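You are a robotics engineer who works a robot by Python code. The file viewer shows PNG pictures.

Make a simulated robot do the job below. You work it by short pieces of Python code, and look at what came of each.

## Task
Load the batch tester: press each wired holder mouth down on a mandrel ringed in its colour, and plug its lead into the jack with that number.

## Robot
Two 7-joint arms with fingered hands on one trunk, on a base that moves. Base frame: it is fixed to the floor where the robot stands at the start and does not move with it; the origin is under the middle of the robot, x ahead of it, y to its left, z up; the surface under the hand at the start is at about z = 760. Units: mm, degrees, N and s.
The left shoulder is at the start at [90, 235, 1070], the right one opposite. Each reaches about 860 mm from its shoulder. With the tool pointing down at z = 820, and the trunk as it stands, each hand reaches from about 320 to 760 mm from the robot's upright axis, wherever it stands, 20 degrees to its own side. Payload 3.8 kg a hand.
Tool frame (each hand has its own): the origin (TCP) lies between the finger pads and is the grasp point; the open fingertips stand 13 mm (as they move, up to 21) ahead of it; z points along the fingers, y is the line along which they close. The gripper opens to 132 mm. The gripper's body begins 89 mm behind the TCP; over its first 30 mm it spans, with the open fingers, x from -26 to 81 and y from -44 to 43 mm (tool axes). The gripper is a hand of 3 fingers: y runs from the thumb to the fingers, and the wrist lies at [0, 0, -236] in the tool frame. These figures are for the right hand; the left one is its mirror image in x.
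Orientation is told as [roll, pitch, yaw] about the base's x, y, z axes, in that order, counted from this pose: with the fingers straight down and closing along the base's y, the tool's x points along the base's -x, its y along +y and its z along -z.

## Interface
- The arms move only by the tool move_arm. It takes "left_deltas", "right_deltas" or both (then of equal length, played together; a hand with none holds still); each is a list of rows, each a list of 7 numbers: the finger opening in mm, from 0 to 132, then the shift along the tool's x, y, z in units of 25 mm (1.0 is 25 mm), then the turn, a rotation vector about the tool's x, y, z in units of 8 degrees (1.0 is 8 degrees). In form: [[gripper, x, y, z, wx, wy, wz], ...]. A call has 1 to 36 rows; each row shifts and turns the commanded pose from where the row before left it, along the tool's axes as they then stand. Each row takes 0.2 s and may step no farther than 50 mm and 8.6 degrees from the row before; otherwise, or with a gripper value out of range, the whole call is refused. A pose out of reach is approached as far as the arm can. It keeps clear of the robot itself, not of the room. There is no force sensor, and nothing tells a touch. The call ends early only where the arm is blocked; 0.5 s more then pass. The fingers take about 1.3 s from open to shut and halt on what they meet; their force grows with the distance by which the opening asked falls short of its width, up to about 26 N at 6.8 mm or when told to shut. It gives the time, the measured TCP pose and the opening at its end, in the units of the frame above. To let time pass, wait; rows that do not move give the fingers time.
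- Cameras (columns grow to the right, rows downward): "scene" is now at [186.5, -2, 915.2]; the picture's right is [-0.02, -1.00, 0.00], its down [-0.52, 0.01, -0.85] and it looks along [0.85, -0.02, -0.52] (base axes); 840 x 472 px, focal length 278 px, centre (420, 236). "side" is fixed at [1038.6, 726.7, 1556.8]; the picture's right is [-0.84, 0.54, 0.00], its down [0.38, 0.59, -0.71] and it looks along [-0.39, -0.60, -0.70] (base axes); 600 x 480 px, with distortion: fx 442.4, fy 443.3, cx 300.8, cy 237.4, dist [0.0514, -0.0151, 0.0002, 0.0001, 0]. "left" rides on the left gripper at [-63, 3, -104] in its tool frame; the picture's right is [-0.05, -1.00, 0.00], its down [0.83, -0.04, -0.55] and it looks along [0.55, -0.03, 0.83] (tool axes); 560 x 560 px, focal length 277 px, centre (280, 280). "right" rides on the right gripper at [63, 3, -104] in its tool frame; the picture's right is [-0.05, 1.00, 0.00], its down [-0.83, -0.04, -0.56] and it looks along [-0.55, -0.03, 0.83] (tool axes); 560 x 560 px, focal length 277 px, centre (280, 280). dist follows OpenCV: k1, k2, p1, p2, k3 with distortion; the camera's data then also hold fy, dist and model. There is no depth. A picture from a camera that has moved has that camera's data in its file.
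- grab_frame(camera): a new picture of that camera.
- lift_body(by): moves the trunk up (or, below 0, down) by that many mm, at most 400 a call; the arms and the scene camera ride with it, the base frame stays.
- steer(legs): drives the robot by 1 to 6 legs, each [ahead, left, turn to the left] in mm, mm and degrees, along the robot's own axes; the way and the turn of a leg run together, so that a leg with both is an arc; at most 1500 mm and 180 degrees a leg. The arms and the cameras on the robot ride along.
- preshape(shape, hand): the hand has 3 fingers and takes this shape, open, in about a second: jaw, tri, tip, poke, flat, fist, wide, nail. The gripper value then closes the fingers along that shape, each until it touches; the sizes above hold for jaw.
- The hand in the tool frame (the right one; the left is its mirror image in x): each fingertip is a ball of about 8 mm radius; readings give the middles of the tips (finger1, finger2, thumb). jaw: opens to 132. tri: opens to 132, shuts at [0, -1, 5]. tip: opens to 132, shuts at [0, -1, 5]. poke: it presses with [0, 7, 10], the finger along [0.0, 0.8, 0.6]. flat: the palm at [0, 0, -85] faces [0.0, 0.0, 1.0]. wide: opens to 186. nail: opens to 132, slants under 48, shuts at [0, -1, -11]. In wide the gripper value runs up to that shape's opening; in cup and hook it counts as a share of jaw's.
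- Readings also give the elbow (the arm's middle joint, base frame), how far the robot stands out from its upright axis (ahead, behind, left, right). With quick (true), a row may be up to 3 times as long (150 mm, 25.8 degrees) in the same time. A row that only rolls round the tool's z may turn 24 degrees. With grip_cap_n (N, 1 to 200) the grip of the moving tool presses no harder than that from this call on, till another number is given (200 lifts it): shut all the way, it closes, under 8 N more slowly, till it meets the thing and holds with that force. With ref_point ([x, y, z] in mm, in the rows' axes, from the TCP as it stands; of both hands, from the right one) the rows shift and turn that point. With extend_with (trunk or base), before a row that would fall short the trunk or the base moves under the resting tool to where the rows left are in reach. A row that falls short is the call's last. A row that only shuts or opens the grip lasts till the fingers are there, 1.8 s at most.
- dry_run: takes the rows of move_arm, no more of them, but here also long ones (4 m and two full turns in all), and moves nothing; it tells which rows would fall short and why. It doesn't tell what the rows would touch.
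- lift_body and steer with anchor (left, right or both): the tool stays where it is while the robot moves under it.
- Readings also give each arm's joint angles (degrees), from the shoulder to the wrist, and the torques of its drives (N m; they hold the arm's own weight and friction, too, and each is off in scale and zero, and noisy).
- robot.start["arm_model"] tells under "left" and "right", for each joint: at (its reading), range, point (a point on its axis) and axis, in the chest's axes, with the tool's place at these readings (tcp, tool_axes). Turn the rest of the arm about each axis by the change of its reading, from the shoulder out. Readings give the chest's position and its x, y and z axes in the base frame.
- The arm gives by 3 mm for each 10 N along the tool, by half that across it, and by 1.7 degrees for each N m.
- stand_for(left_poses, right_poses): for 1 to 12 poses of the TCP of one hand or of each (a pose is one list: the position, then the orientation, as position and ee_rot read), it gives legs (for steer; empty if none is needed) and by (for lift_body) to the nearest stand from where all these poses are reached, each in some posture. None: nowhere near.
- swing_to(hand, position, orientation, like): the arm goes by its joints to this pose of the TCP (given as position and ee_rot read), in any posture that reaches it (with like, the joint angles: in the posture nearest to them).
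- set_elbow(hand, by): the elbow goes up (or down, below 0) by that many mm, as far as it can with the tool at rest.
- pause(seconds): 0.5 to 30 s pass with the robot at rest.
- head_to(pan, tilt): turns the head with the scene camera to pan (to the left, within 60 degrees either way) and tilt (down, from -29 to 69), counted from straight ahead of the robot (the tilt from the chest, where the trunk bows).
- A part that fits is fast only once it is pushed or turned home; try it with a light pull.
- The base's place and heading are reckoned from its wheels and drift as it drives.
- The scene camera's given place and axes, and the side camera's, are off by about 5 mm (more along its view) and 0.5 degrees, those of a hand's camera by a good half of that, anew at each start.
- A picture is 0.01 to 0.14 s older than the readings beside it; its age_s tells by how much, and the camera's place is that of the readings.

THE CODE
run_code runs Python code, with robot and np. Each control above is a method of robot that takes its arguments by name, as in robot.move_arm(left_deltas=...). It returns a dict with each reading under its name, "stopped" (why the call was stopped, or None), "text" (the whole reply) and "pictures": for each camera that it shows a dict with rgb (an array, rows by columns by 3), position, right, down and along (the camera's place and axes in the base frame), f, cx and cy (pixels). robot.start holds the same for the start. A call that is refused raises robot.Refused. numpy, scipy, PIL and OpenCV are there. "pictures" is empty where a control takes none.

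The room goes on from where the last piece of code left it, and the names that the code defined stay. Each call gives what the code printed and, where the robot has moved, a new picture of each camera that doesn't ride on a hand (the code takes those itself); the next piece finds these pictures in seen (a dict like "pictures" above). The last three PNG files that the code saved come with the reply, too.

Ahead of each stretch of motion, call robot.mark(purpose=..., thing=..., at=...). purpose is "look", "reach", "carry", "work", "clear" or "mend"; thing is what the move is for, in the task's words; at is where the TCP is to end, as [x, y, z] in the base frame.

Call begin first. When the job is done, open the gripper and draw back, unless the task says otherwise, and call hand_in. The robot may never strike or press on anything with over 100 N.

Request:
begin()

```text
The code runs in /workdir/runs/start0.
time: 0.0
left_position: [357.8, 333.9, 1072.6]
left_ee_rot: [-0.1, -0.1, 0.1]
left_gripper_width: 131.8
left_shape: jaw
left_fingertips: [[-12.1, 74.8, 4.4], [12.0, 73.7, 4.7], [0.2, -75.6, 3.3]]
left_joint angles: [105.8, 102.1, -36.9, 117.7, -56.5, 115.2, -36.2]
left_joint torques: [6.35, 4.42, 5.15, -2.17, -0.04, 0.02, -0.08]
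left_elbow: [182.5, 530.5, 1166.1]
right_position: [438.9, -20.9, 1008.3]
right_ee_rot: [0.0, 0.0, 0.0]
right_gripper_width: 131.8
right_shape: jaw
right_fingertips: [[12.0, 74.1, 5.1], [-11.8, 73.7, 4.2], [0.5, -75.4, 3.8]]
right_joint angles: [117.4, 40.0, -48.8, 100.2, 100.2, -115.2, -0.7]
right_joint torques: [16.56, 3.92, 5.1, 0.76, -0.02, -0.04, -0.21]
right_elbow: [407.4, -288.8, 1116.9]
trunk travel left (down, up): [-367.0, 114.0]
robot x, y, heading: [2.7, -4.1, 0.1]
stands out: [493.0, 280.0, 599.0, 353.0]
chest position: [42.9, 0.5, 1066.8]
chest axes: [[0.8868, 0.0, -0.4622], [0.0, 1.0, 0.0], [0.4622, 0.0, 0.8868]]
head pan, tilt: [-1.2, 31.4]
at 0 s; pictures: scene, side
```

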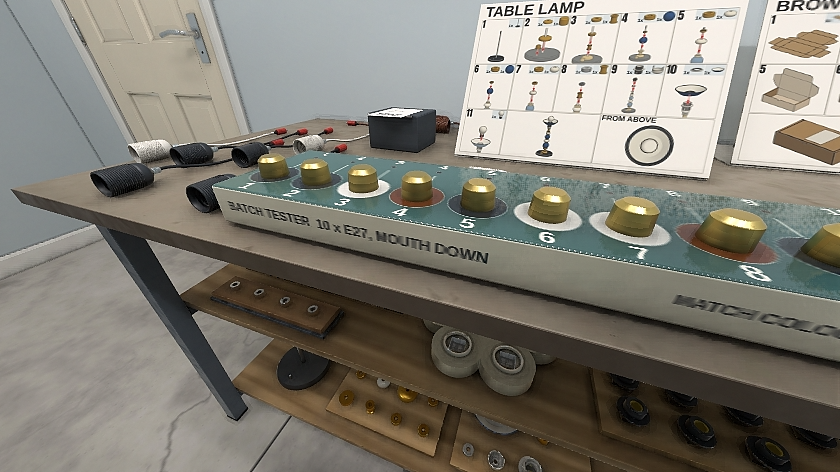

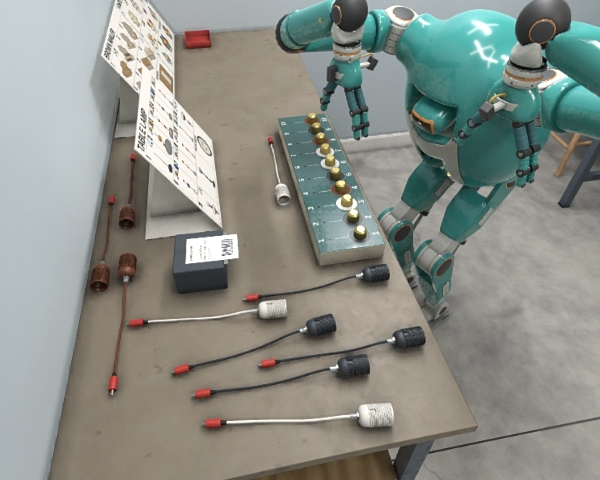

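```python
from PIL import Image
import cv2, json
print(robot.start.keys())
print(robot.start['arm_model'])
P={}
for c in ['scene','side','left','right']:
    r=robot.grab_frame(camera=c)
    p=r['pictures'][c]
    P[c]=p
    print(c,{k:v for k,v in p.items() if k!='rgb'})
def save(p,name,s=2,box=None):
    im=Image.fromarray(p['rgb'])
    if box: im=im.crop(box)
    im=im.resize((int(im.width*s),int(im.height*s)),Image.LANCZOS)
    im.save(name)
save(P['side'],'side.png',2.5)
save(P['left'],'left.png',2)
save(P['right'],'right.png',2)
```

```text
dict_keys(['stopped', 'text', 'time', 'left_position', 'left_ee_rot', 'left_gripper_width', 'left_shape', 'left_fingertips', 'left_joint angles', 'left_joint torques', 'left_elbow', 'right_position', 'right_ee_rot', 'right_gripper_width', 'right_shape', 'right_fingertips', 'right_joint angles', 'right_joint torques', 'right_elbow', 'trunk travel left (down, up)', 'robot x, y, heading', 'stands out', 'chest position', 'chest axes', 'head pan, tilt', 'pictures', 'arm_model'])
{'left': {'at': [105.79, 102.09, -36.94, 117.74, -56.54, 115.16, -36.23], 'range': [[-66.0, 170.0], [-23.0, 147.0], [-147.0, 147.0], [2.0, 144.0], [-164.0, 164.0], [-115.0, 115.0], [-172.0, 172.0]], 'point': [[20.0, 173.9, 0.0], [39.6, 235.2, 24.8], [47.9, 326.6, 55.5], [77.8, 530.1, 153.0], [111.4, 480.9, 233.0], [167.5, 333.5, 359.8], [193.0, 333.4, 311.0]], 'axis': [[0.0, -0.9553, -0.2955], [-0.2721, -0.2844, 0.9193], [-0.0854, -0.9444, -0.3174], [0.9296, 0.0391, -0.3664], [-0.2775, 0.7285, -0.6264], [0.7148, 0.5922, 0.372], [-0.463, 0.0021, 0.8864]], 'slides': [False, False, False, False, False, False, False], 'tcp': [277.0, 333.0, 150.3], 'tool_axes': [[-0.8864, -0.0014, -0.463], [-0.0003, 1.0, -0.0026], [0.463, -0.0021, -0.8864]]}, 'right': {'at': [117.36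, 40.03, -48.84, 100.22, 100.19, -115.16, -0.65], 'range': [[-66.0, 170.0], [-23.0, 147.0], [-147.0, 147.0], [2.0, 144.0], [-164.0, 164.0], [-115.0, 115.0], [-172.0, 172.0]], 'point': [[20.0, -173.9, 0.0], [38.1, -234.1, 28.4], [117.3, -257.9, 78.7], [300.7, -287.4, 210.1], [306.5, -203.8, 264.1], [268.5, -20.6, 341.4], [294.0, -20.6, 292.6]], 'axis': [[0.0, -0.9553, 0.2955], [0.4596, -0.2625, -0.8485], [0.8185, -0.2456, 0.5193], [-0.5729, -0.4166, 0.7059], [-0.1876, 0.905, 0.3819], [0.8867, -0.0113, 0.4623], [0.4623, 0.0001, -0.8867]], 'slides': [False, False, False, False, False, False, False], 'tcp': [377.8, -20.6, 131.8], 'tool_axes': [[-0.8867, -0.0001, -0.4623], [-0.0001, 1.0, 0.0], [0.4623, 0.0001, -0.8867]]}}
scene {'position': array([186.5,  -2. , 915.2]), 'right': array([-0.0216, -0.9998,  0.    ]), 'down': array([-0.5216,  0.0113, -0.8531]), 'along': array([ 0.8529, -0.0185, -0.5217]), 'f': 278.0, 'cx': 420.0, 'cy': 236.0, 'age_s': 0.076}
side {'position': array([1038.6,  726.7, 1556.8]), 'right': array([-0.8402,  0.5423,  0.    ]), 'down': array([ 0.3795,  0.588 , -0.7144]), 'along': array([-0.3874, -0.6002, -0.6998]), 'f': 442.4, 'cx': 300.8, 'cy': 237.4, 'fy': 443.3, 'dist': array([ 0.0514, -0.0151,  0.0002,  0.0001,  0.    ]), 'model': 'radial', 'age_s': 0.069}
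left {'position': array([ 421.8,  335.9, 1177.5]), 'right': array([ 0.0536, -0.9986,  0.0016]), 'down': array([-0.8308, -0.0437,  0.5547]), 'along': array([-0.5539, -0.031 , -0.832 ]), 'f': 276.8, 'cx': 280.0, 'cy': 280.0, 'age_s': 0.065}
right {'position': array([ 376.5,  -17.4, 1111.6]), 'right': array([ 0.0509,  0.9987, -0.0012]), 'down': array([ 0.831 , -0.0417,  0.5547]), 'along': array([ 0.554 , -0.0293, -0.832 ]), 'f': 276.8, 'cx': 280.0, 'cy': 280.0, 'age_s': 0.081}
at 0 s; pictures: side.png, left.png, right.png
```

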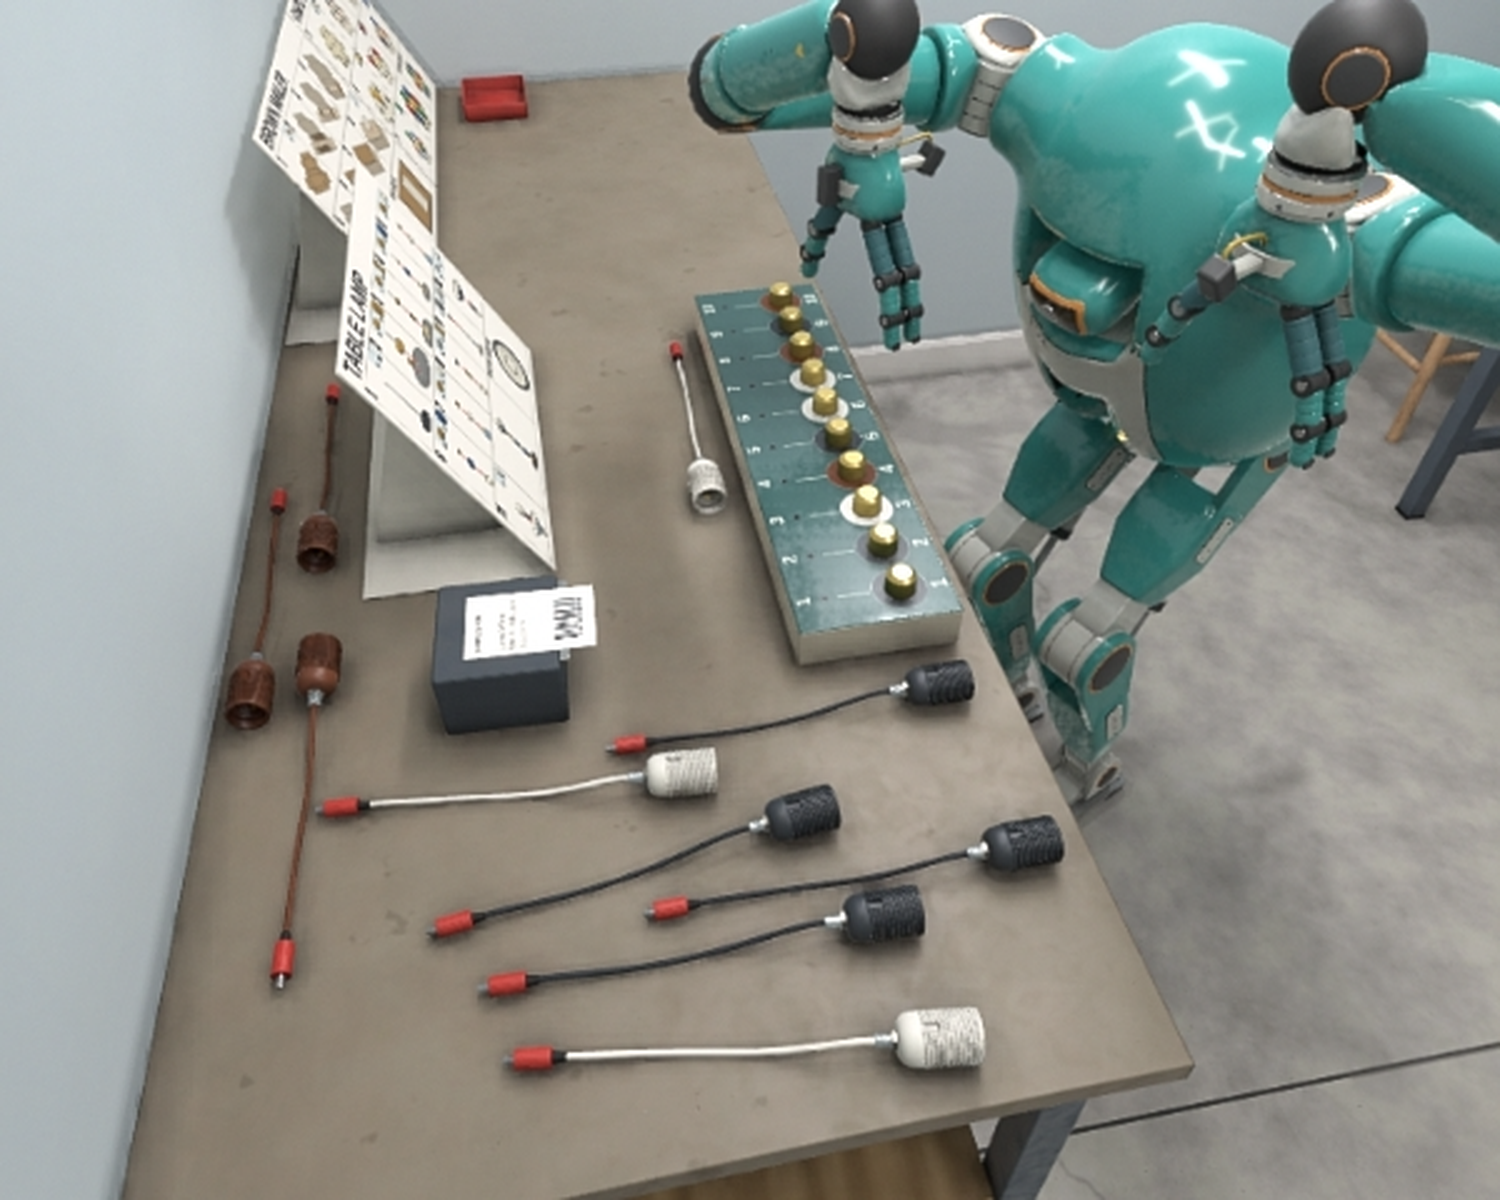

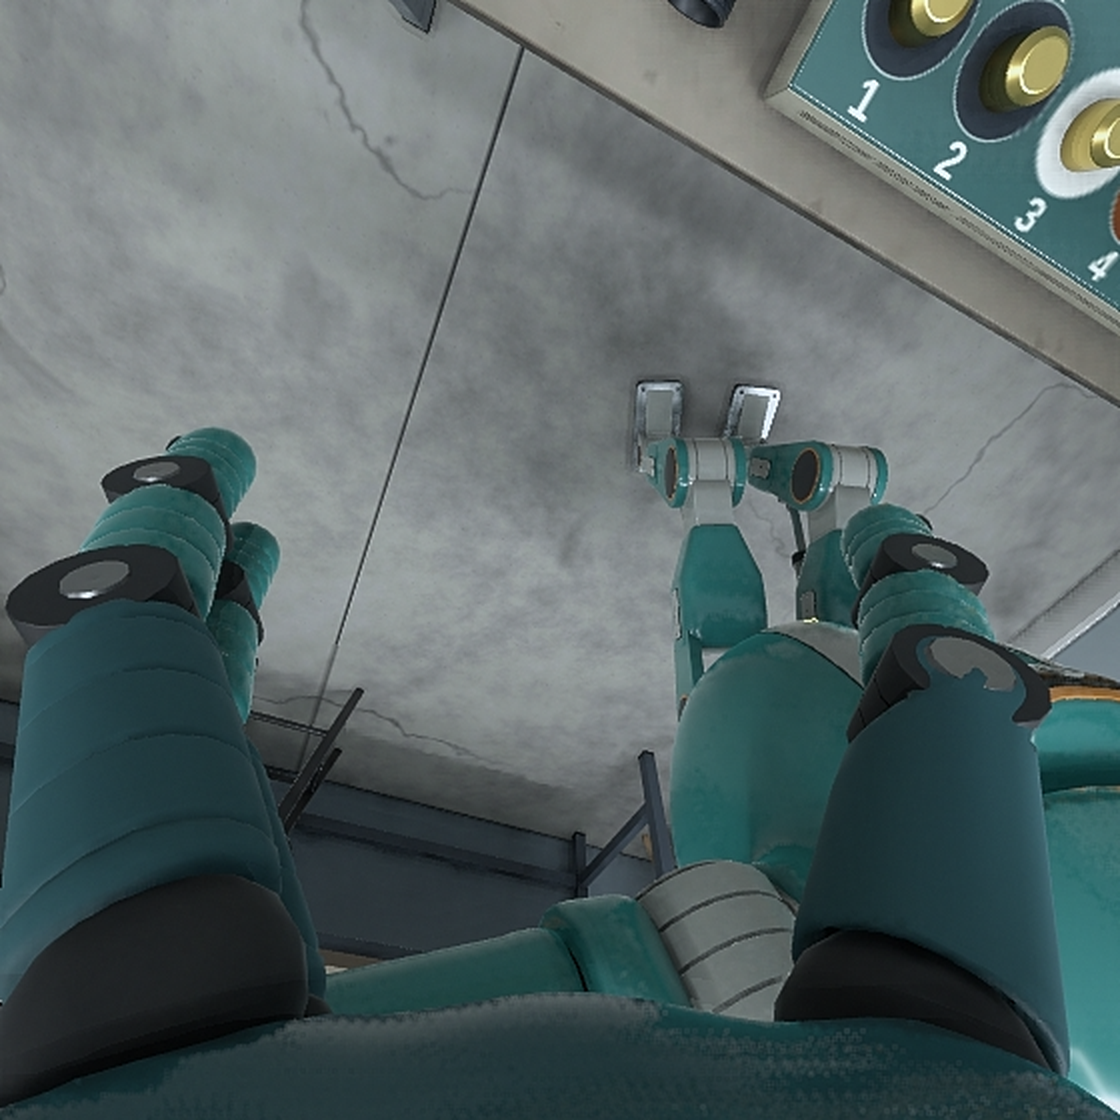

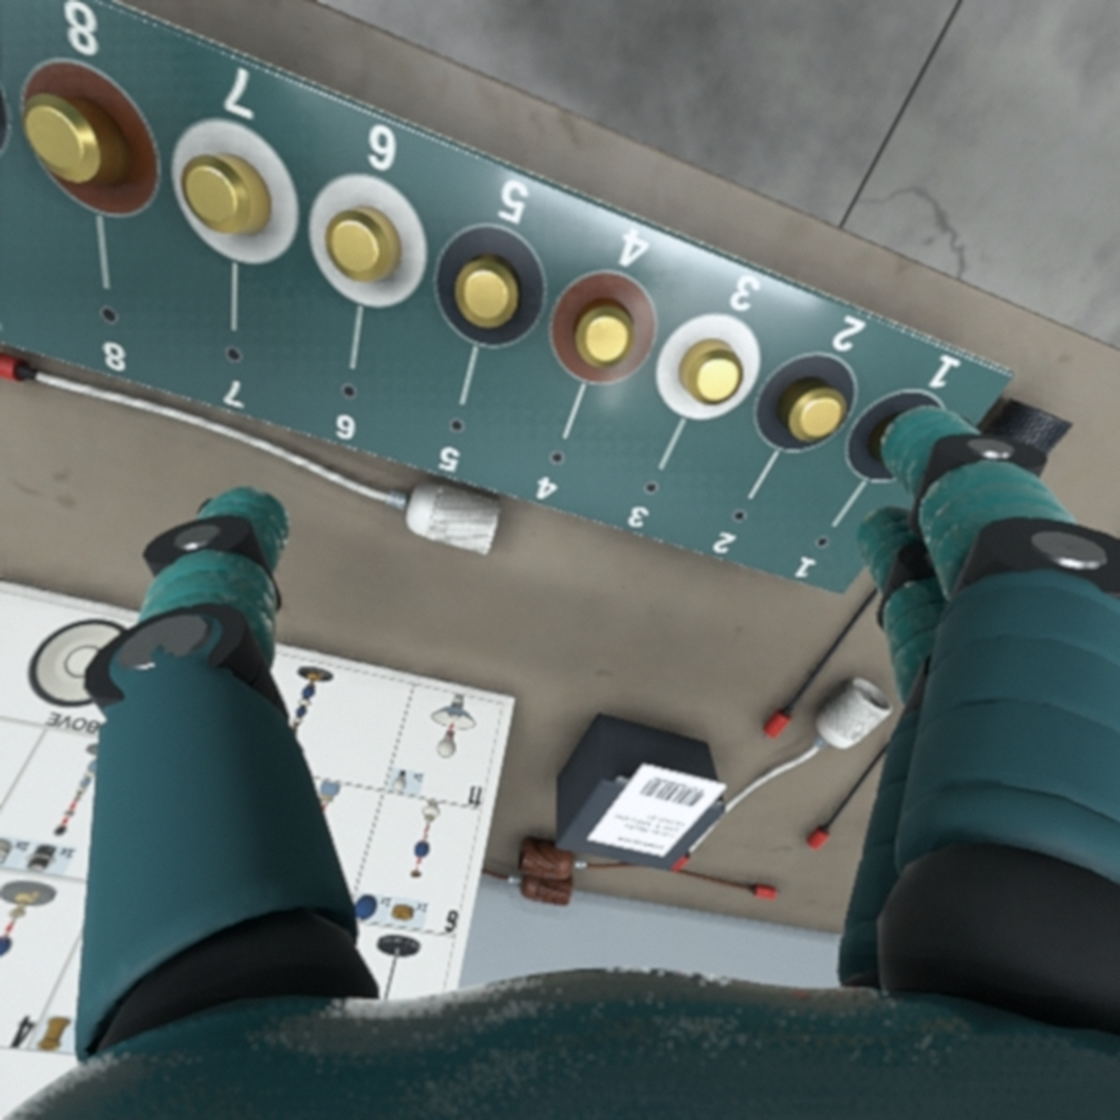

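```python
save(P['scene'],'scene.png',2.2)
save(P['side'],'side1.png',6,(240,90,420,300))
save(P['side'],'side2.png',4.5,(70,130,440,440))
import time
```

```text
at 0 s; pictures: scene.png, side1.png, side2.png
```

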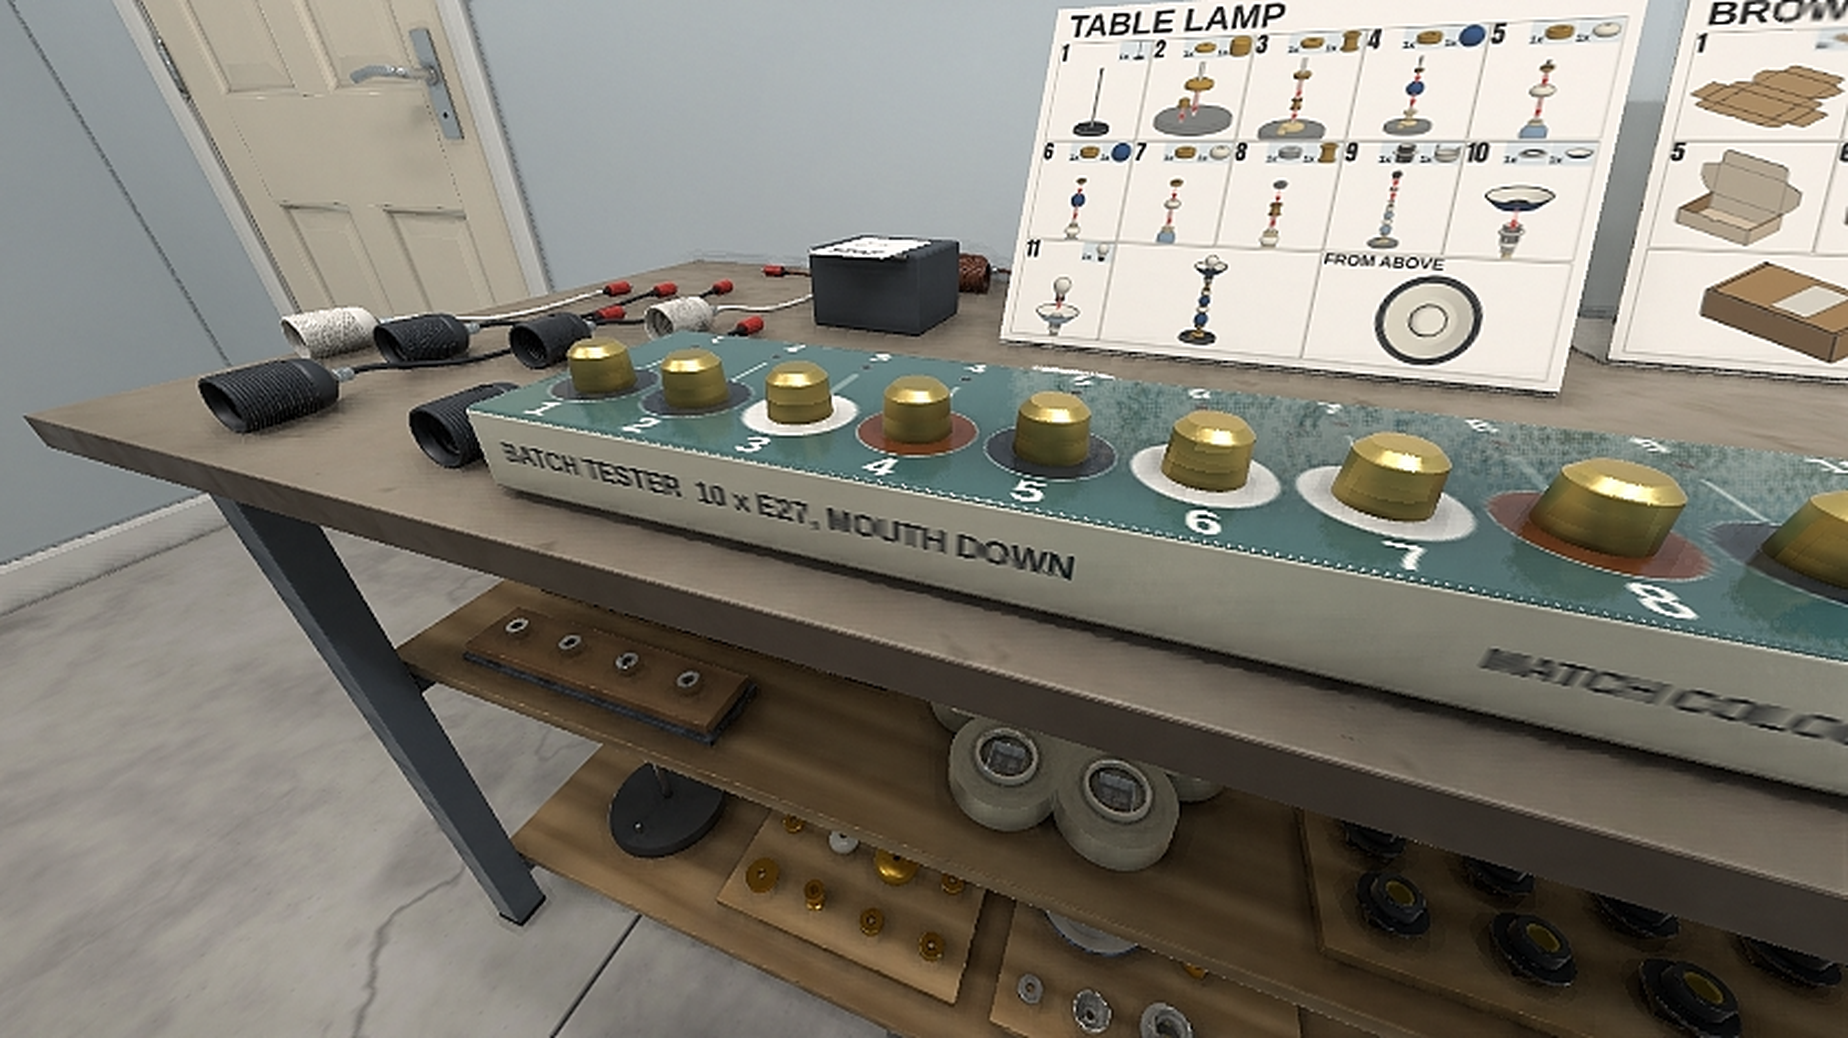

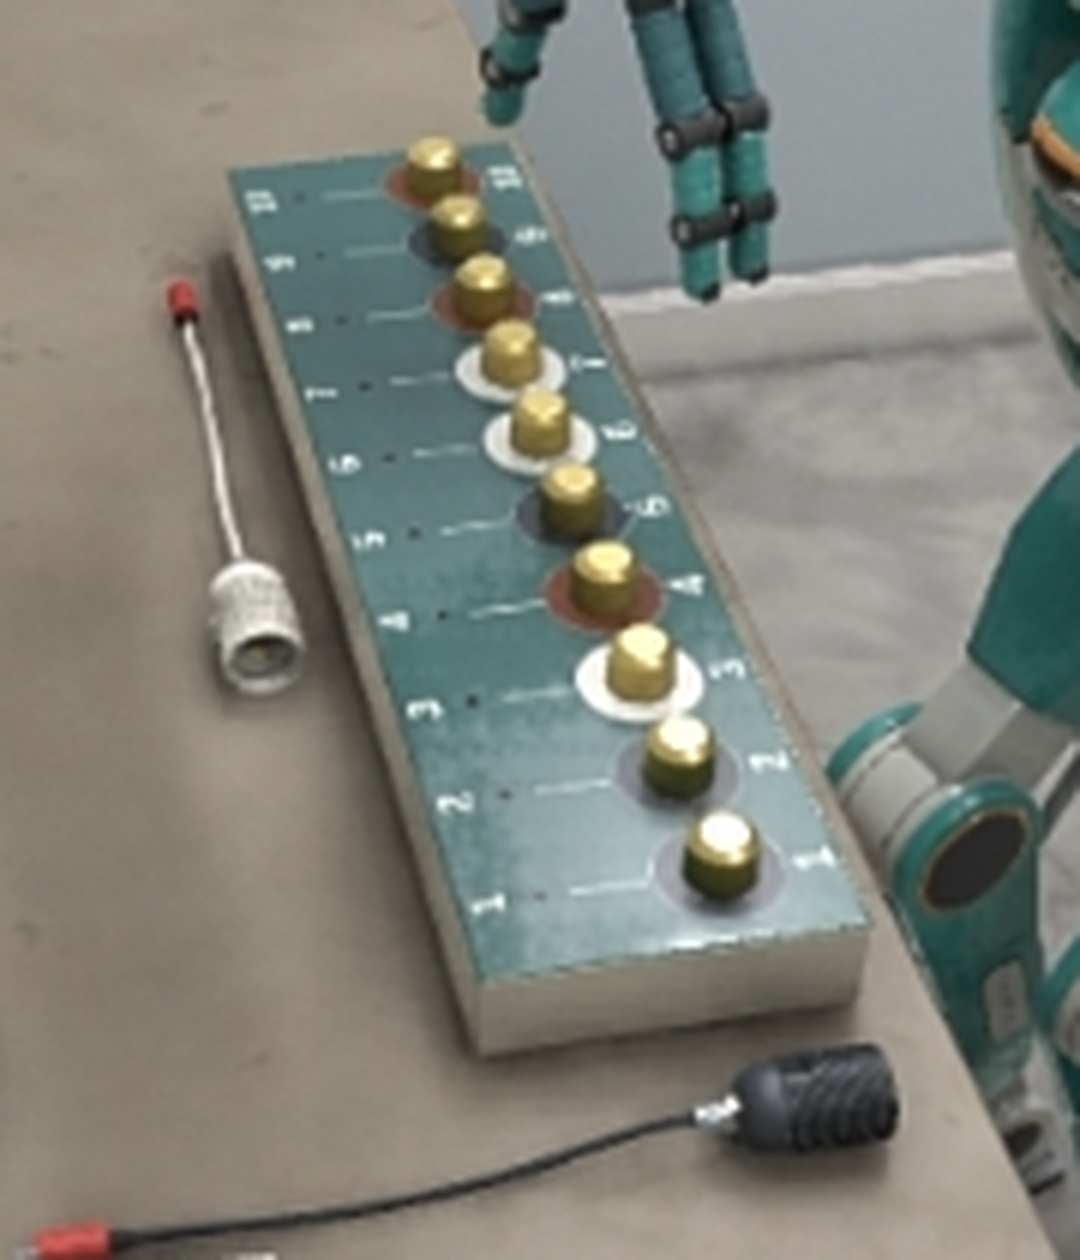

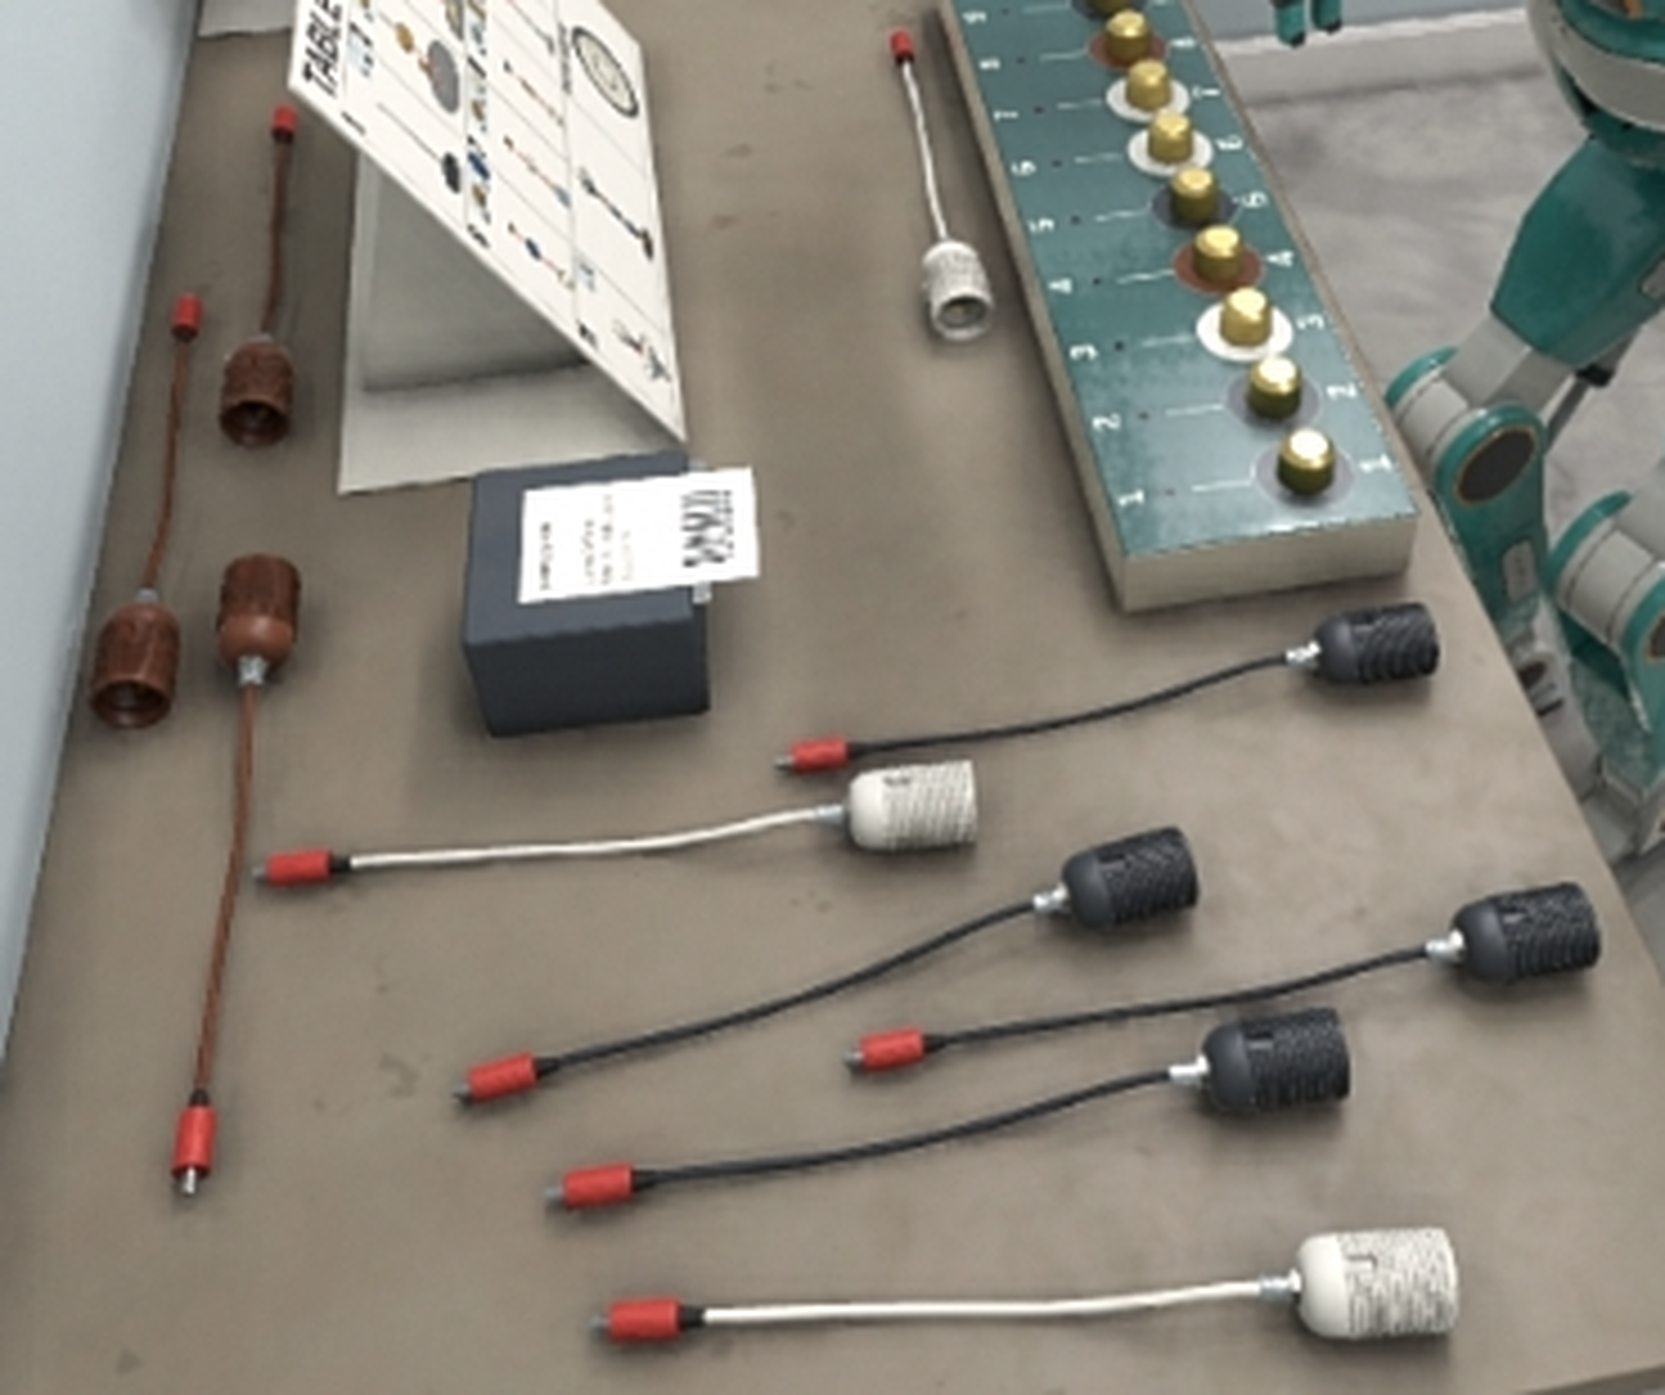

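```python
np.set_printoptions(precision=1,suppress=True,linewidth=160)
from scipy.spatial.transform import Rotation as Rot
def ray(p,u,v):
    if 'dist' in p:
        K=np.array([[p['f'],0,p['cx']],[0,p['fy'],p['cy']],[0,0,1]])
        x,y=cv2.undistortPoints(np.array([[[u,v]]],float),K,np.array(p['dist']))[0,0]
    else:
        x=(u-p['cx'])/p['f']; y=(v-p['cy'])/p['f']
    d=p['along']+x*p['right']+y*p['down']
    return np.array(p['position'],float),d/np.linalg.norm(d)
def onz(p,u,v,z):
    o,d=ray(p,u,v); return o+d*(z-o[2])/d[2]
def proj(p,X):
    X=np.array(X,float)-p['position']
    x=X@p['right']/(X@p['along']); y=X@p['down']/(X@p['along'])
    if 'dist' in p:
        k=p['dist']; r2=x*x+y*y; s=1+k[0]*r2+k[1]*r2*r2
        return np.array([p['cx']+p['f']*x*s,p['cy']+p['fy']*y*s])
    return np.stack([p['cx']+p['f']*x,p['cy']+p['f']*y],-1)
def tri(*obs):
    A=np.zeros((3,3));b=np.zeros(3);rs=[]
    for p,u,v in obs:
        o,d=ray(p,u,v);M=np.eye(3)-np.outer(d,d);A+=M;b+=M@o;rs.append((o,M))
    X=np.linalg.solve(A,b)
    return X,[round(float(np.linalg.norm(M@(X-o))),1) for o,M in rs]
S=P['side'];R_=P['right'];C=P['scene'];L_=P['left']
jr={8:(109,315),7:(234,354),6:(349,391),5:(457,425),4:(557,458),3:(651,488),2:(739,516),1:(822,542)}
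js={1:(541,897),2:(506,794),3:(473,701),4:(443,615),5:(415,533),6:(390,457),7:(366,386),8:(342,320),9:(320,255),10:(300,197)}
for k in jr:
    print('jack',k,tri((R_,jr[k][0]/2,jr[k][1]/2),(S,240+js[k][0]/6,90+js[k][1]/6)))
mr={8:(58,137),7:(212,189),6:(355,246),5:(487,293),4:(604,337),3:(716,377),2:(820,414)}
mc={1:(598,347),2:(692,358),3:(797,370),4:(918,384),5:(1055,401),6:(1213,421),7:(1400,445),8:(1622,473)}
ms={1:(724,835),2:(682,735),3:(643,644),4:(606,560),5:(574,482),6:(542,407),7:(513,338),8:(485,272),9:(459,211),10:(434,153)}
for k in mr:
    print('mand',k,tri((R_,mr[k][0]/2,mr[k][1]/2),(S,240+ms[k][0]/6,90+ms[k][1]/6),(C,mc[k][0]/2.2,mc[k][1]/2.2)))
print('table corner',tri((S,1193/2.5,1064/2.5),(C,23/2.2,416/2.2)))
print('tester corner',tri((S,240+872/6,90+930/6),(C,467/2.2,408/2.2),(R_,1013/2,373/2)))
```

```text
jack 8 (array([ 418.5, -248.4,  817.7]), [5.1, 5.1])
jack 7 (array([ 440. , -192.4,  818.5]), [4.9, 4.9])
jack 6 (array([ 461.8, -137.9,  818.2]), [4.5, 4.5])
jack 5 (array([483.7, -83.3, 817.5]), [4.5, 4.5])
jack 4 (array([505.7, -28.7, 816.8]), [3.7, 3.7])
jack 3 (array([527.4,  26. , 816.6]), [3.4, 3.4])
jack 2 (array([548.9,  80.8, 816.1]), [3.0, 3.0])
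jack 1 (array([571. , 136.2, 814.6]), [2.7, 2.7])
mand 8 (array([ 349.6, -222.7,  832.3]), [3.9, 7.2, 3.9])
mand 7 (array([ 370.4, -167.2,  832.3]), [3.9, 6.7, 3.3])
mand 6 (array([ 392.9, -112.5,  832.5]), [3.6, 5.9, 3.0])
mand 5 (array([414.3, -57.6, 832.2]), [4.4, 5.0, 2.5])
mand 4 (array([436.1,  -4. , 832.1]), [4.3, 4.3, 2.7])
mand 3 (array([457.5,  50.9, 832. ]), [4.8, 3.7, 3.4])
mand 2 (array([479.2, 105.5, 831.6]), [5.5, 3.0, 4.3])
table corner (array([594. , 611.7, 757.1]), [3.1, 3.1])
tester corner (array([470.5, 215.8, 808.9]), [0.3, 3.8, 3.8])
at 0 s; pictures: none, as the robot has not moved
```

```python
TH=np.radians(-21.6)
U=np.array([np.cos(TH),np.sin(TH),0]);V=np.array([-np.sin(TH),np.cos(TH),0]);Z=np.array([0,0,1.])
BM=np.stack([U,V,Z],1)
def b2w(b): return BM@np.array(b,float)
def w2b(w): return BM.T@np.array(w,float)
def projN(p,X):
    X=X-p['position']
    d=X@p['along']
    x=X@p['right']/d; y=X@p['down']/d
    if 'dist' in p:
        k=p['dist']; r2=x*x+y*y; s=1+k[0]*r2+k[1]*r2*r2
        return p['cx']+p['f']*x*s,p['cy']+p['fy']*y*s,d
    return p['cx']+p['f']*x,p['cy']+p['f']*y,d
def ortho(p,z,u0,u1,v0,v1,s=1.0,name='o.png',grid=50):
    us=np.arange(u1,u0,-1/s);vs=np.arange(v1,v0,-1/s)
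    UU,VV=np.meshgrid(us,vs,indexing='ij')
    X=UU[...,None]*U+VV[...,None]*V+z*Z
    a,b,d=projN(p,X)
    a[d<=0]=-10
    im=cv2.remap(p['rgb'],a.astype(np.float32),b.astype(np.float32),cv2.INTER_CUBIC).copy()
    ov=im.copy()
    for u in range(int(np.ceil(u0/grid))*grid,int(u1),grid):
        y=int((u1-u)*s);cv2.line(ov,(0,y),(im.shape[1],y),(255,255,0),1)
    for v in range(int(np.ceil(v0/grid))*grid,int(v1),grid):
        x=int((v1-v)*s);cv2.line(ov,(x,0),(x,im.shape[0]),(255,255,0),1)
    im=cv2.addWeighted(ov,0.3,im,0.7,0)
    for u in range(int(np.ceil(u0/grid))*grid,int(u1),grid):
        y=int((u1-u)*s);cv2.putText(im,str(u),(2,y-2),0,0.45,(255,255,0),1)
    for v in range(int(np.ceil(v0/grid))*grid,int(v1),grid):
        x=int((v1-v)*s);cv2.putText(im,str(v),(x+2,12),0,0.45,(255,255,0),1)
    Image.fromarray(im).save(name)
ortho(S,775,250,1150,-400,850,1.4,'o.png')
for k in [8,2]:
    print(w2b(tri((R_,mr[k][0]/2,mr[k][1]/2),(S,240+ms[k][0]/6,90+ms[k][1]/6),(C,mc[k][0]/2.2,mc[k][1]/2.2))[0]))
print(w2b([594,611.7,757]))
for nm,(a,b) in dict(board_top=(335,375),board_bot=(555,570),base_back=(364,598),box_top=(433,682),box_bot=(445,733)).items():
    print(nm,w2b(onz(S,a/2.5,b/2.5,760)))
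print('board BL',w2b(tri((S,555/2.5,570/2.5),(C,1000/2.2,342/2.2),(R_,515/2,697/2))[0]))
print('board TL',w2b(tri((S,335/2.5,375/2.5),(C,1059/2.2,8/2.2))[0]))
print('box',w2b(tri((S,433/2.5,682/2.5),(R_,690/2,868/2))[0]))
```

```text
[407.1 -78.4 832.3]
[406.7 274.5 831.6]
[327.1 787.4 757. ]
board_top [ 983.8 -233.3  760. ]
board_bot [735.7 185.3 760. ]
base_back [928.8 189.5 760. ]
box_top [859.6 318.6 760. ]
box_bot [848.4 383.1 760. ]
board BL [732.5 199.8 764.2]
board TL [ 888.4  199.6 1023.9]
box [834.1 406.3 841.5]
at 0 s; pictures: o.png
```

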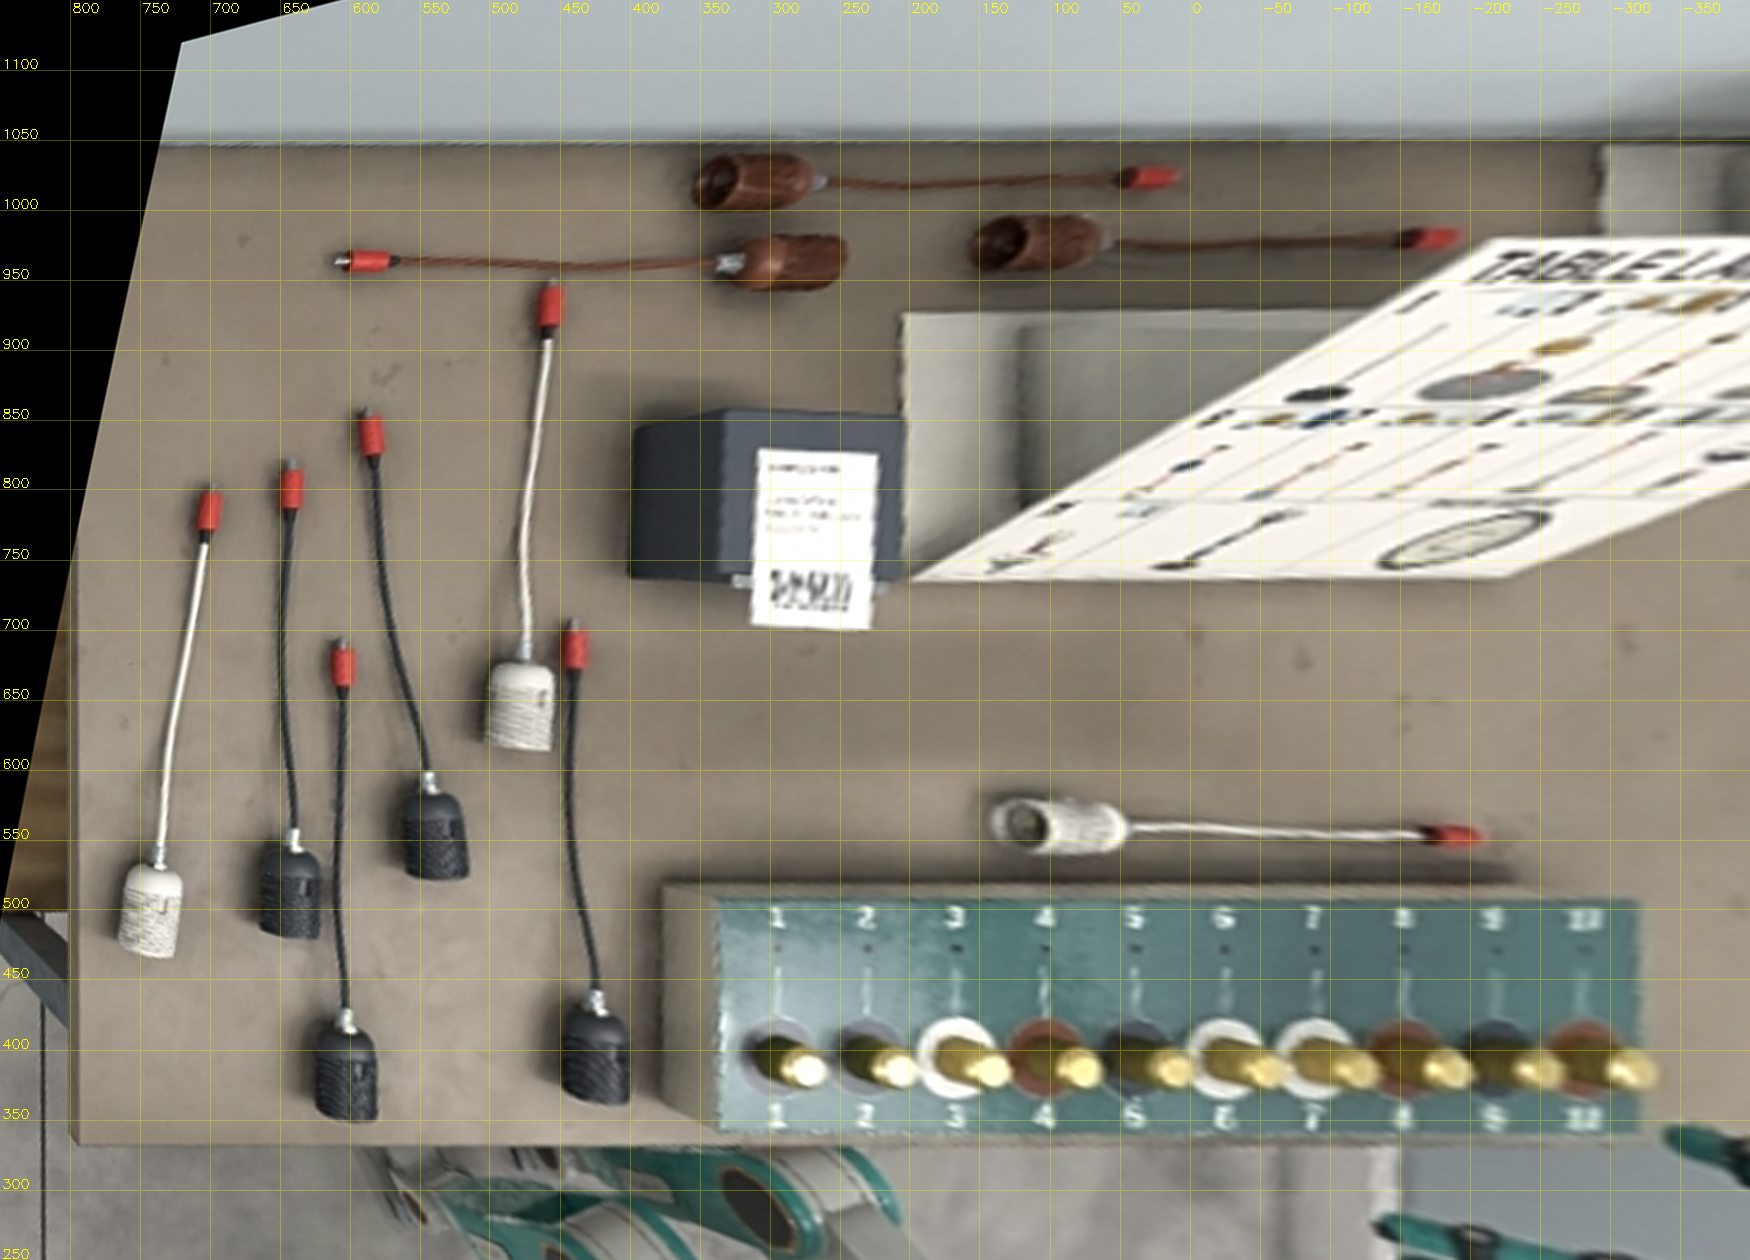

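```python
print('left knee disc',tri((S,1113/2.5,665/2.5),(L_,672/2,472/2)))
print('left foot front?',onz(L_,660/2,382/2,20),onz(L_,755/2,387/2,20))
save(S,'a.png',6,(340,80,540,340))
AM=robot.start['arm_model']
def fk(hand,q,full=False):
    m=AM[hand];R=np.eye(3);t=np.zeros(3);pts=[];axs=[]
    for i in range(7):
        p=np.array(m['point'][i]);a=np.array(m['axis'][i]);a=a/np.linalg.norm(a)
        pts.append(R@p+t);axs.append(R@a)
        Ri=Rot.from_rotvec(a*np.radians(q[i]-m['at'][i])).as_matrix()
        t=t+R@(p-Ri@p);R=R@Ri
    tcp=R@np.array(m['tcp'])+t;T=R@np.array(m['tool_axes']).T
    return (tcp,T,np.array(pts),np.array(axs)) if full else (tcp,T)
for h in ['left','right']:
    tcp,T,pts,axs=fk(h,[0]*7,True)
    print(h,tcp,np.round(T,2).tolist());print(pts);print(np.round(axs,2).tolist())
print(robot.start['text'])
```

```text
left knee disc (array([101. , 158.1, 458. ]), [1.2, 1.2])
left foot front? [104.3 109.8  20. ] [104.5 -89.3  20. ]
left [  19.9  242.9 -856.5] [[-0.0, 1.0, -0.0], [1.0, 0.0, 0.0], [0.0, -0.0, -1.0]]
[[  20.   173.9    0. ]
 [  20.   242.9    0. ]
 [  20.   242.9  -96.8]
 [  49.6  242.9 -322.5]
 [  20.   242.9 -417.7]
 [  19.9  242.9 -620.1]
 [  19.9  242.9 -675.2]]
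[[0.0, -0.96, -0.3], [1.0, -0.0, -0.0], [0.0, -0.0, 1.0], [0.0, -1.0, -0.0], [0.0, -0.0, 1.0], [0.0, -1.0, -0.0], [0.0, -0.0, 1.0]]
right [  19.9 -242.8 -856.4] [[-0.0, 1.0, -0.0], [1.0, 0.0, 0.0], [0.0, -0.0, -1.0]]
[[  20.  -173.9    0. ]
 [  20.  -242.9    0. ]
 [  20.  -242.9  -96.8]
 [  49.6 -242.9 -322.4]
 [  20.  -242.8 -417.6]
 [  20.  -242.8 -620. ]
 [  20.  -242.9 -675.1]]
[[0.0, -0.96, 0.3], [-1.0, -0.0, 0.0], [-0.0, 0.0, -1.0], [-0.0, -1.0, -0.0], [0.0, 0.0, -1.0], [-0.0, -1.0, -0.0], [-0.0, 0.0, -1.0]]
time: 0.0
left_position: [357.8, 333.9, 1072.6]
left_ee_rot: [-0.1, -0.1, 0.1]
left_gripper_width: 131.8
left_shape: jaw
left_fingertips: [[-12.1, 74.8, 4.4], [12.0, 73.7, 4.7], [0.2, -75.6, 3.3]]
left_joint angles: [105.8, 102.1, -36.9, 117.7, -56.5, 115.2, -36.2]
left_joint torques: [6.35, 4.42, 5.15, -2.17, -0.04, 0.02, -0.08]
left_elbow: [182.5, 530.5, 1166.1]
right_position: [438.9, -20.9, 1008.3]
right_ee_rot: [0.0, 0.0, 0.0]
right_gripper_width: 131.8
right_shape: jaw
right_fingertips: [[12.0, 74.1, 5.1], [-11.8, 73.7, 4.2], [0.5, -75.4, 3.8]]
right_joint angles: [117.4, 40.0, -48.8, 100.2, 100.2, -115.2, -0.7]
right_joint torques: [16.56, 3.92, 5.1, 0.76, -0.02, -0.04, -0.21]
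right_elbow: [407.4, -288.8, 1116.9]
trunk travel left (down, up): [-367.0, 114.0]
robot x, y, heading: [2.7, -4.1, 0.1]
stands out: [493.0, 280.0, 599.0, 353.0]
chest position: [42.9, 0.5, 1066.8]
chest axes: [[0.8868, 0.0, -0.4622], [0.0, 1.0, 0.0], [0.4622, 0.0, 0.8868]]
head pan, tilt: [-1.2, 31.4]
at 0 s; pictures: a.png
```

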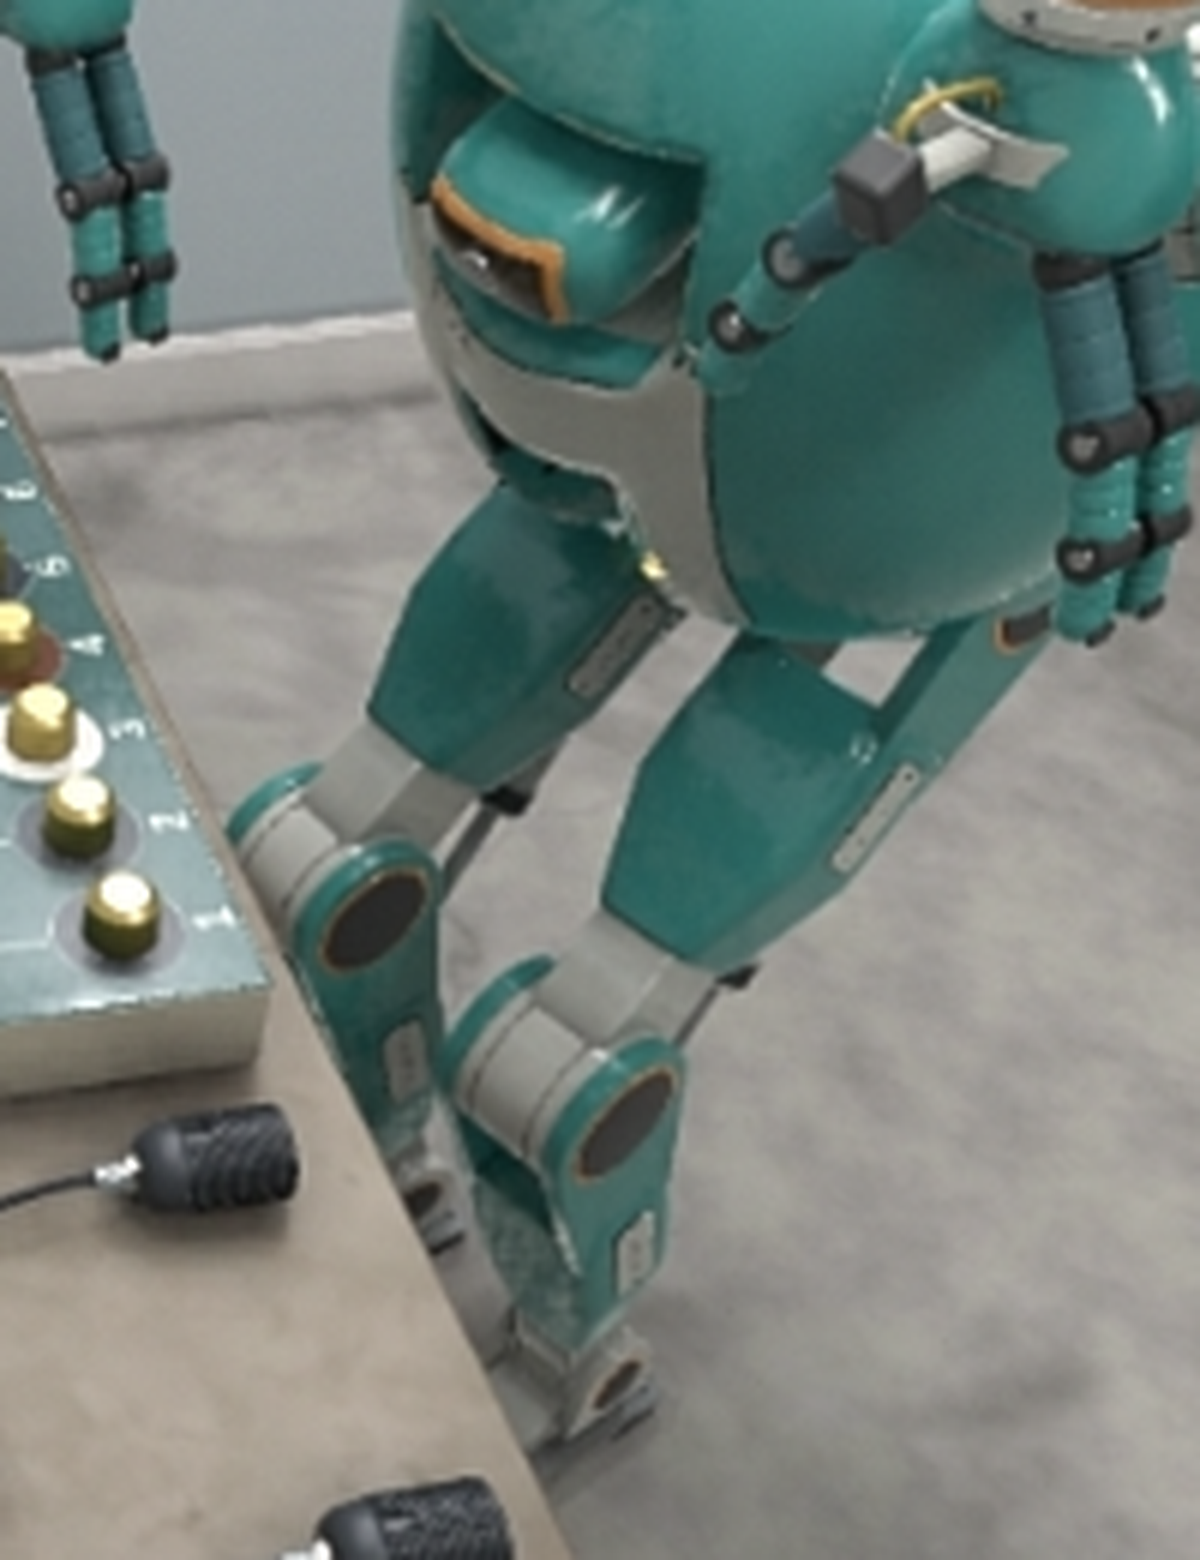

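```python
print('chin',tri((S,340+650/6,80+570/6),(L_,812/2,622/2)))
print('leg foot',w2b(onz(C,500/2.2,915/2.2,0)),w2b(onz(C,525/2.2,927/2.2,0)),w2b(onz(C,546/2.2,905/2.2,0)))
def onu(p,a,b,u):
    o,d=ray(p,a,b);o=w2b(o);d=w2b(d);return o+d*(u-o[0])/d[0]
def onv(p,a,b,v):
    o,d=ray(p,a,b);o=w2b(o);d=w2b(d);return o+d*(v-o[1])/d[1]
for v in (700,740):
    print('shelf corner',onv(C,398/2.2,652/2.2,v),onv(C,515/2.2,850/2.2,v))
print('table lower edge',onu(C,700/2.2,655/2.2,327),onu(C,700/2.2,612/2.2,327))
r=robot.dry_run(left_deltas=[[100,-4,0,6,0,0,0]]);print(r)
r=robot.stand_for(left_poses=[list(b2w([977,110,785]))+[0,0,-21.6]]);print(r)
# overlay of trunk guess
ch=np.array([42.9,.5,1066.8]);CA=np.array(robot.start['chest axes']).T
im=cv2.resize(S['rgb'],None,fx=2.5,fy=2.5,interpolation=cv2.INTER_CUBIC)
for zc,a,b in [(50,110,130),(-50,175,190),(-150,205,205),(-250,205,205),(-330,170,180)]:
    for t in np.linspace(0,2*np.pi,120):
        X=ch+CA@np.array([a*np.cos(t),b*np.sin(t),zc]);x,y=proj(S,X)*2.5
        cv2.circle(im,(int(x),int(y)),2,(255,0,0),-1)
Image.fromarray(im[:800,700:]).save('a.png')
```

```text
chin (array([ 90.6,  69.2, 766.6]), [4.7, 4.7])
leg foot [380.4 773.6   0. ] [381.1 727.6   0. ] [412.7 724.6   0. ]
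shelf corner [408.9 700.  494.4] [406.2 700.  161.2]
shelf corner [423.7 740.  467.8] [420.9 740.  113.5]
table lower edge [327.  229.4 722.4] [327.  223.3 748.8]
{'stopped': None, 'text': 'every row is in reach\nleft fingertips at the last pose, as now bent (base frame): [[470.0, 407.0, 917.0], [446.0, 407.0, 917.0], [458.0, 258.0, 918.0]]', 'every row is in reach': '', 'left fingertips at the last pose, as now bent (base frame)': [[470.0, 407.0, 917.0], [446.0, 407.0, 917.0], [458.0, 258.0, 918.0]], 'pictures': {}}
{'stopped': None, 'text': 'legs: None\nby: None', 'legs': None, 'by': None, 'pictures': {}}
at 0 s; pictures: scene, side, a.png
```

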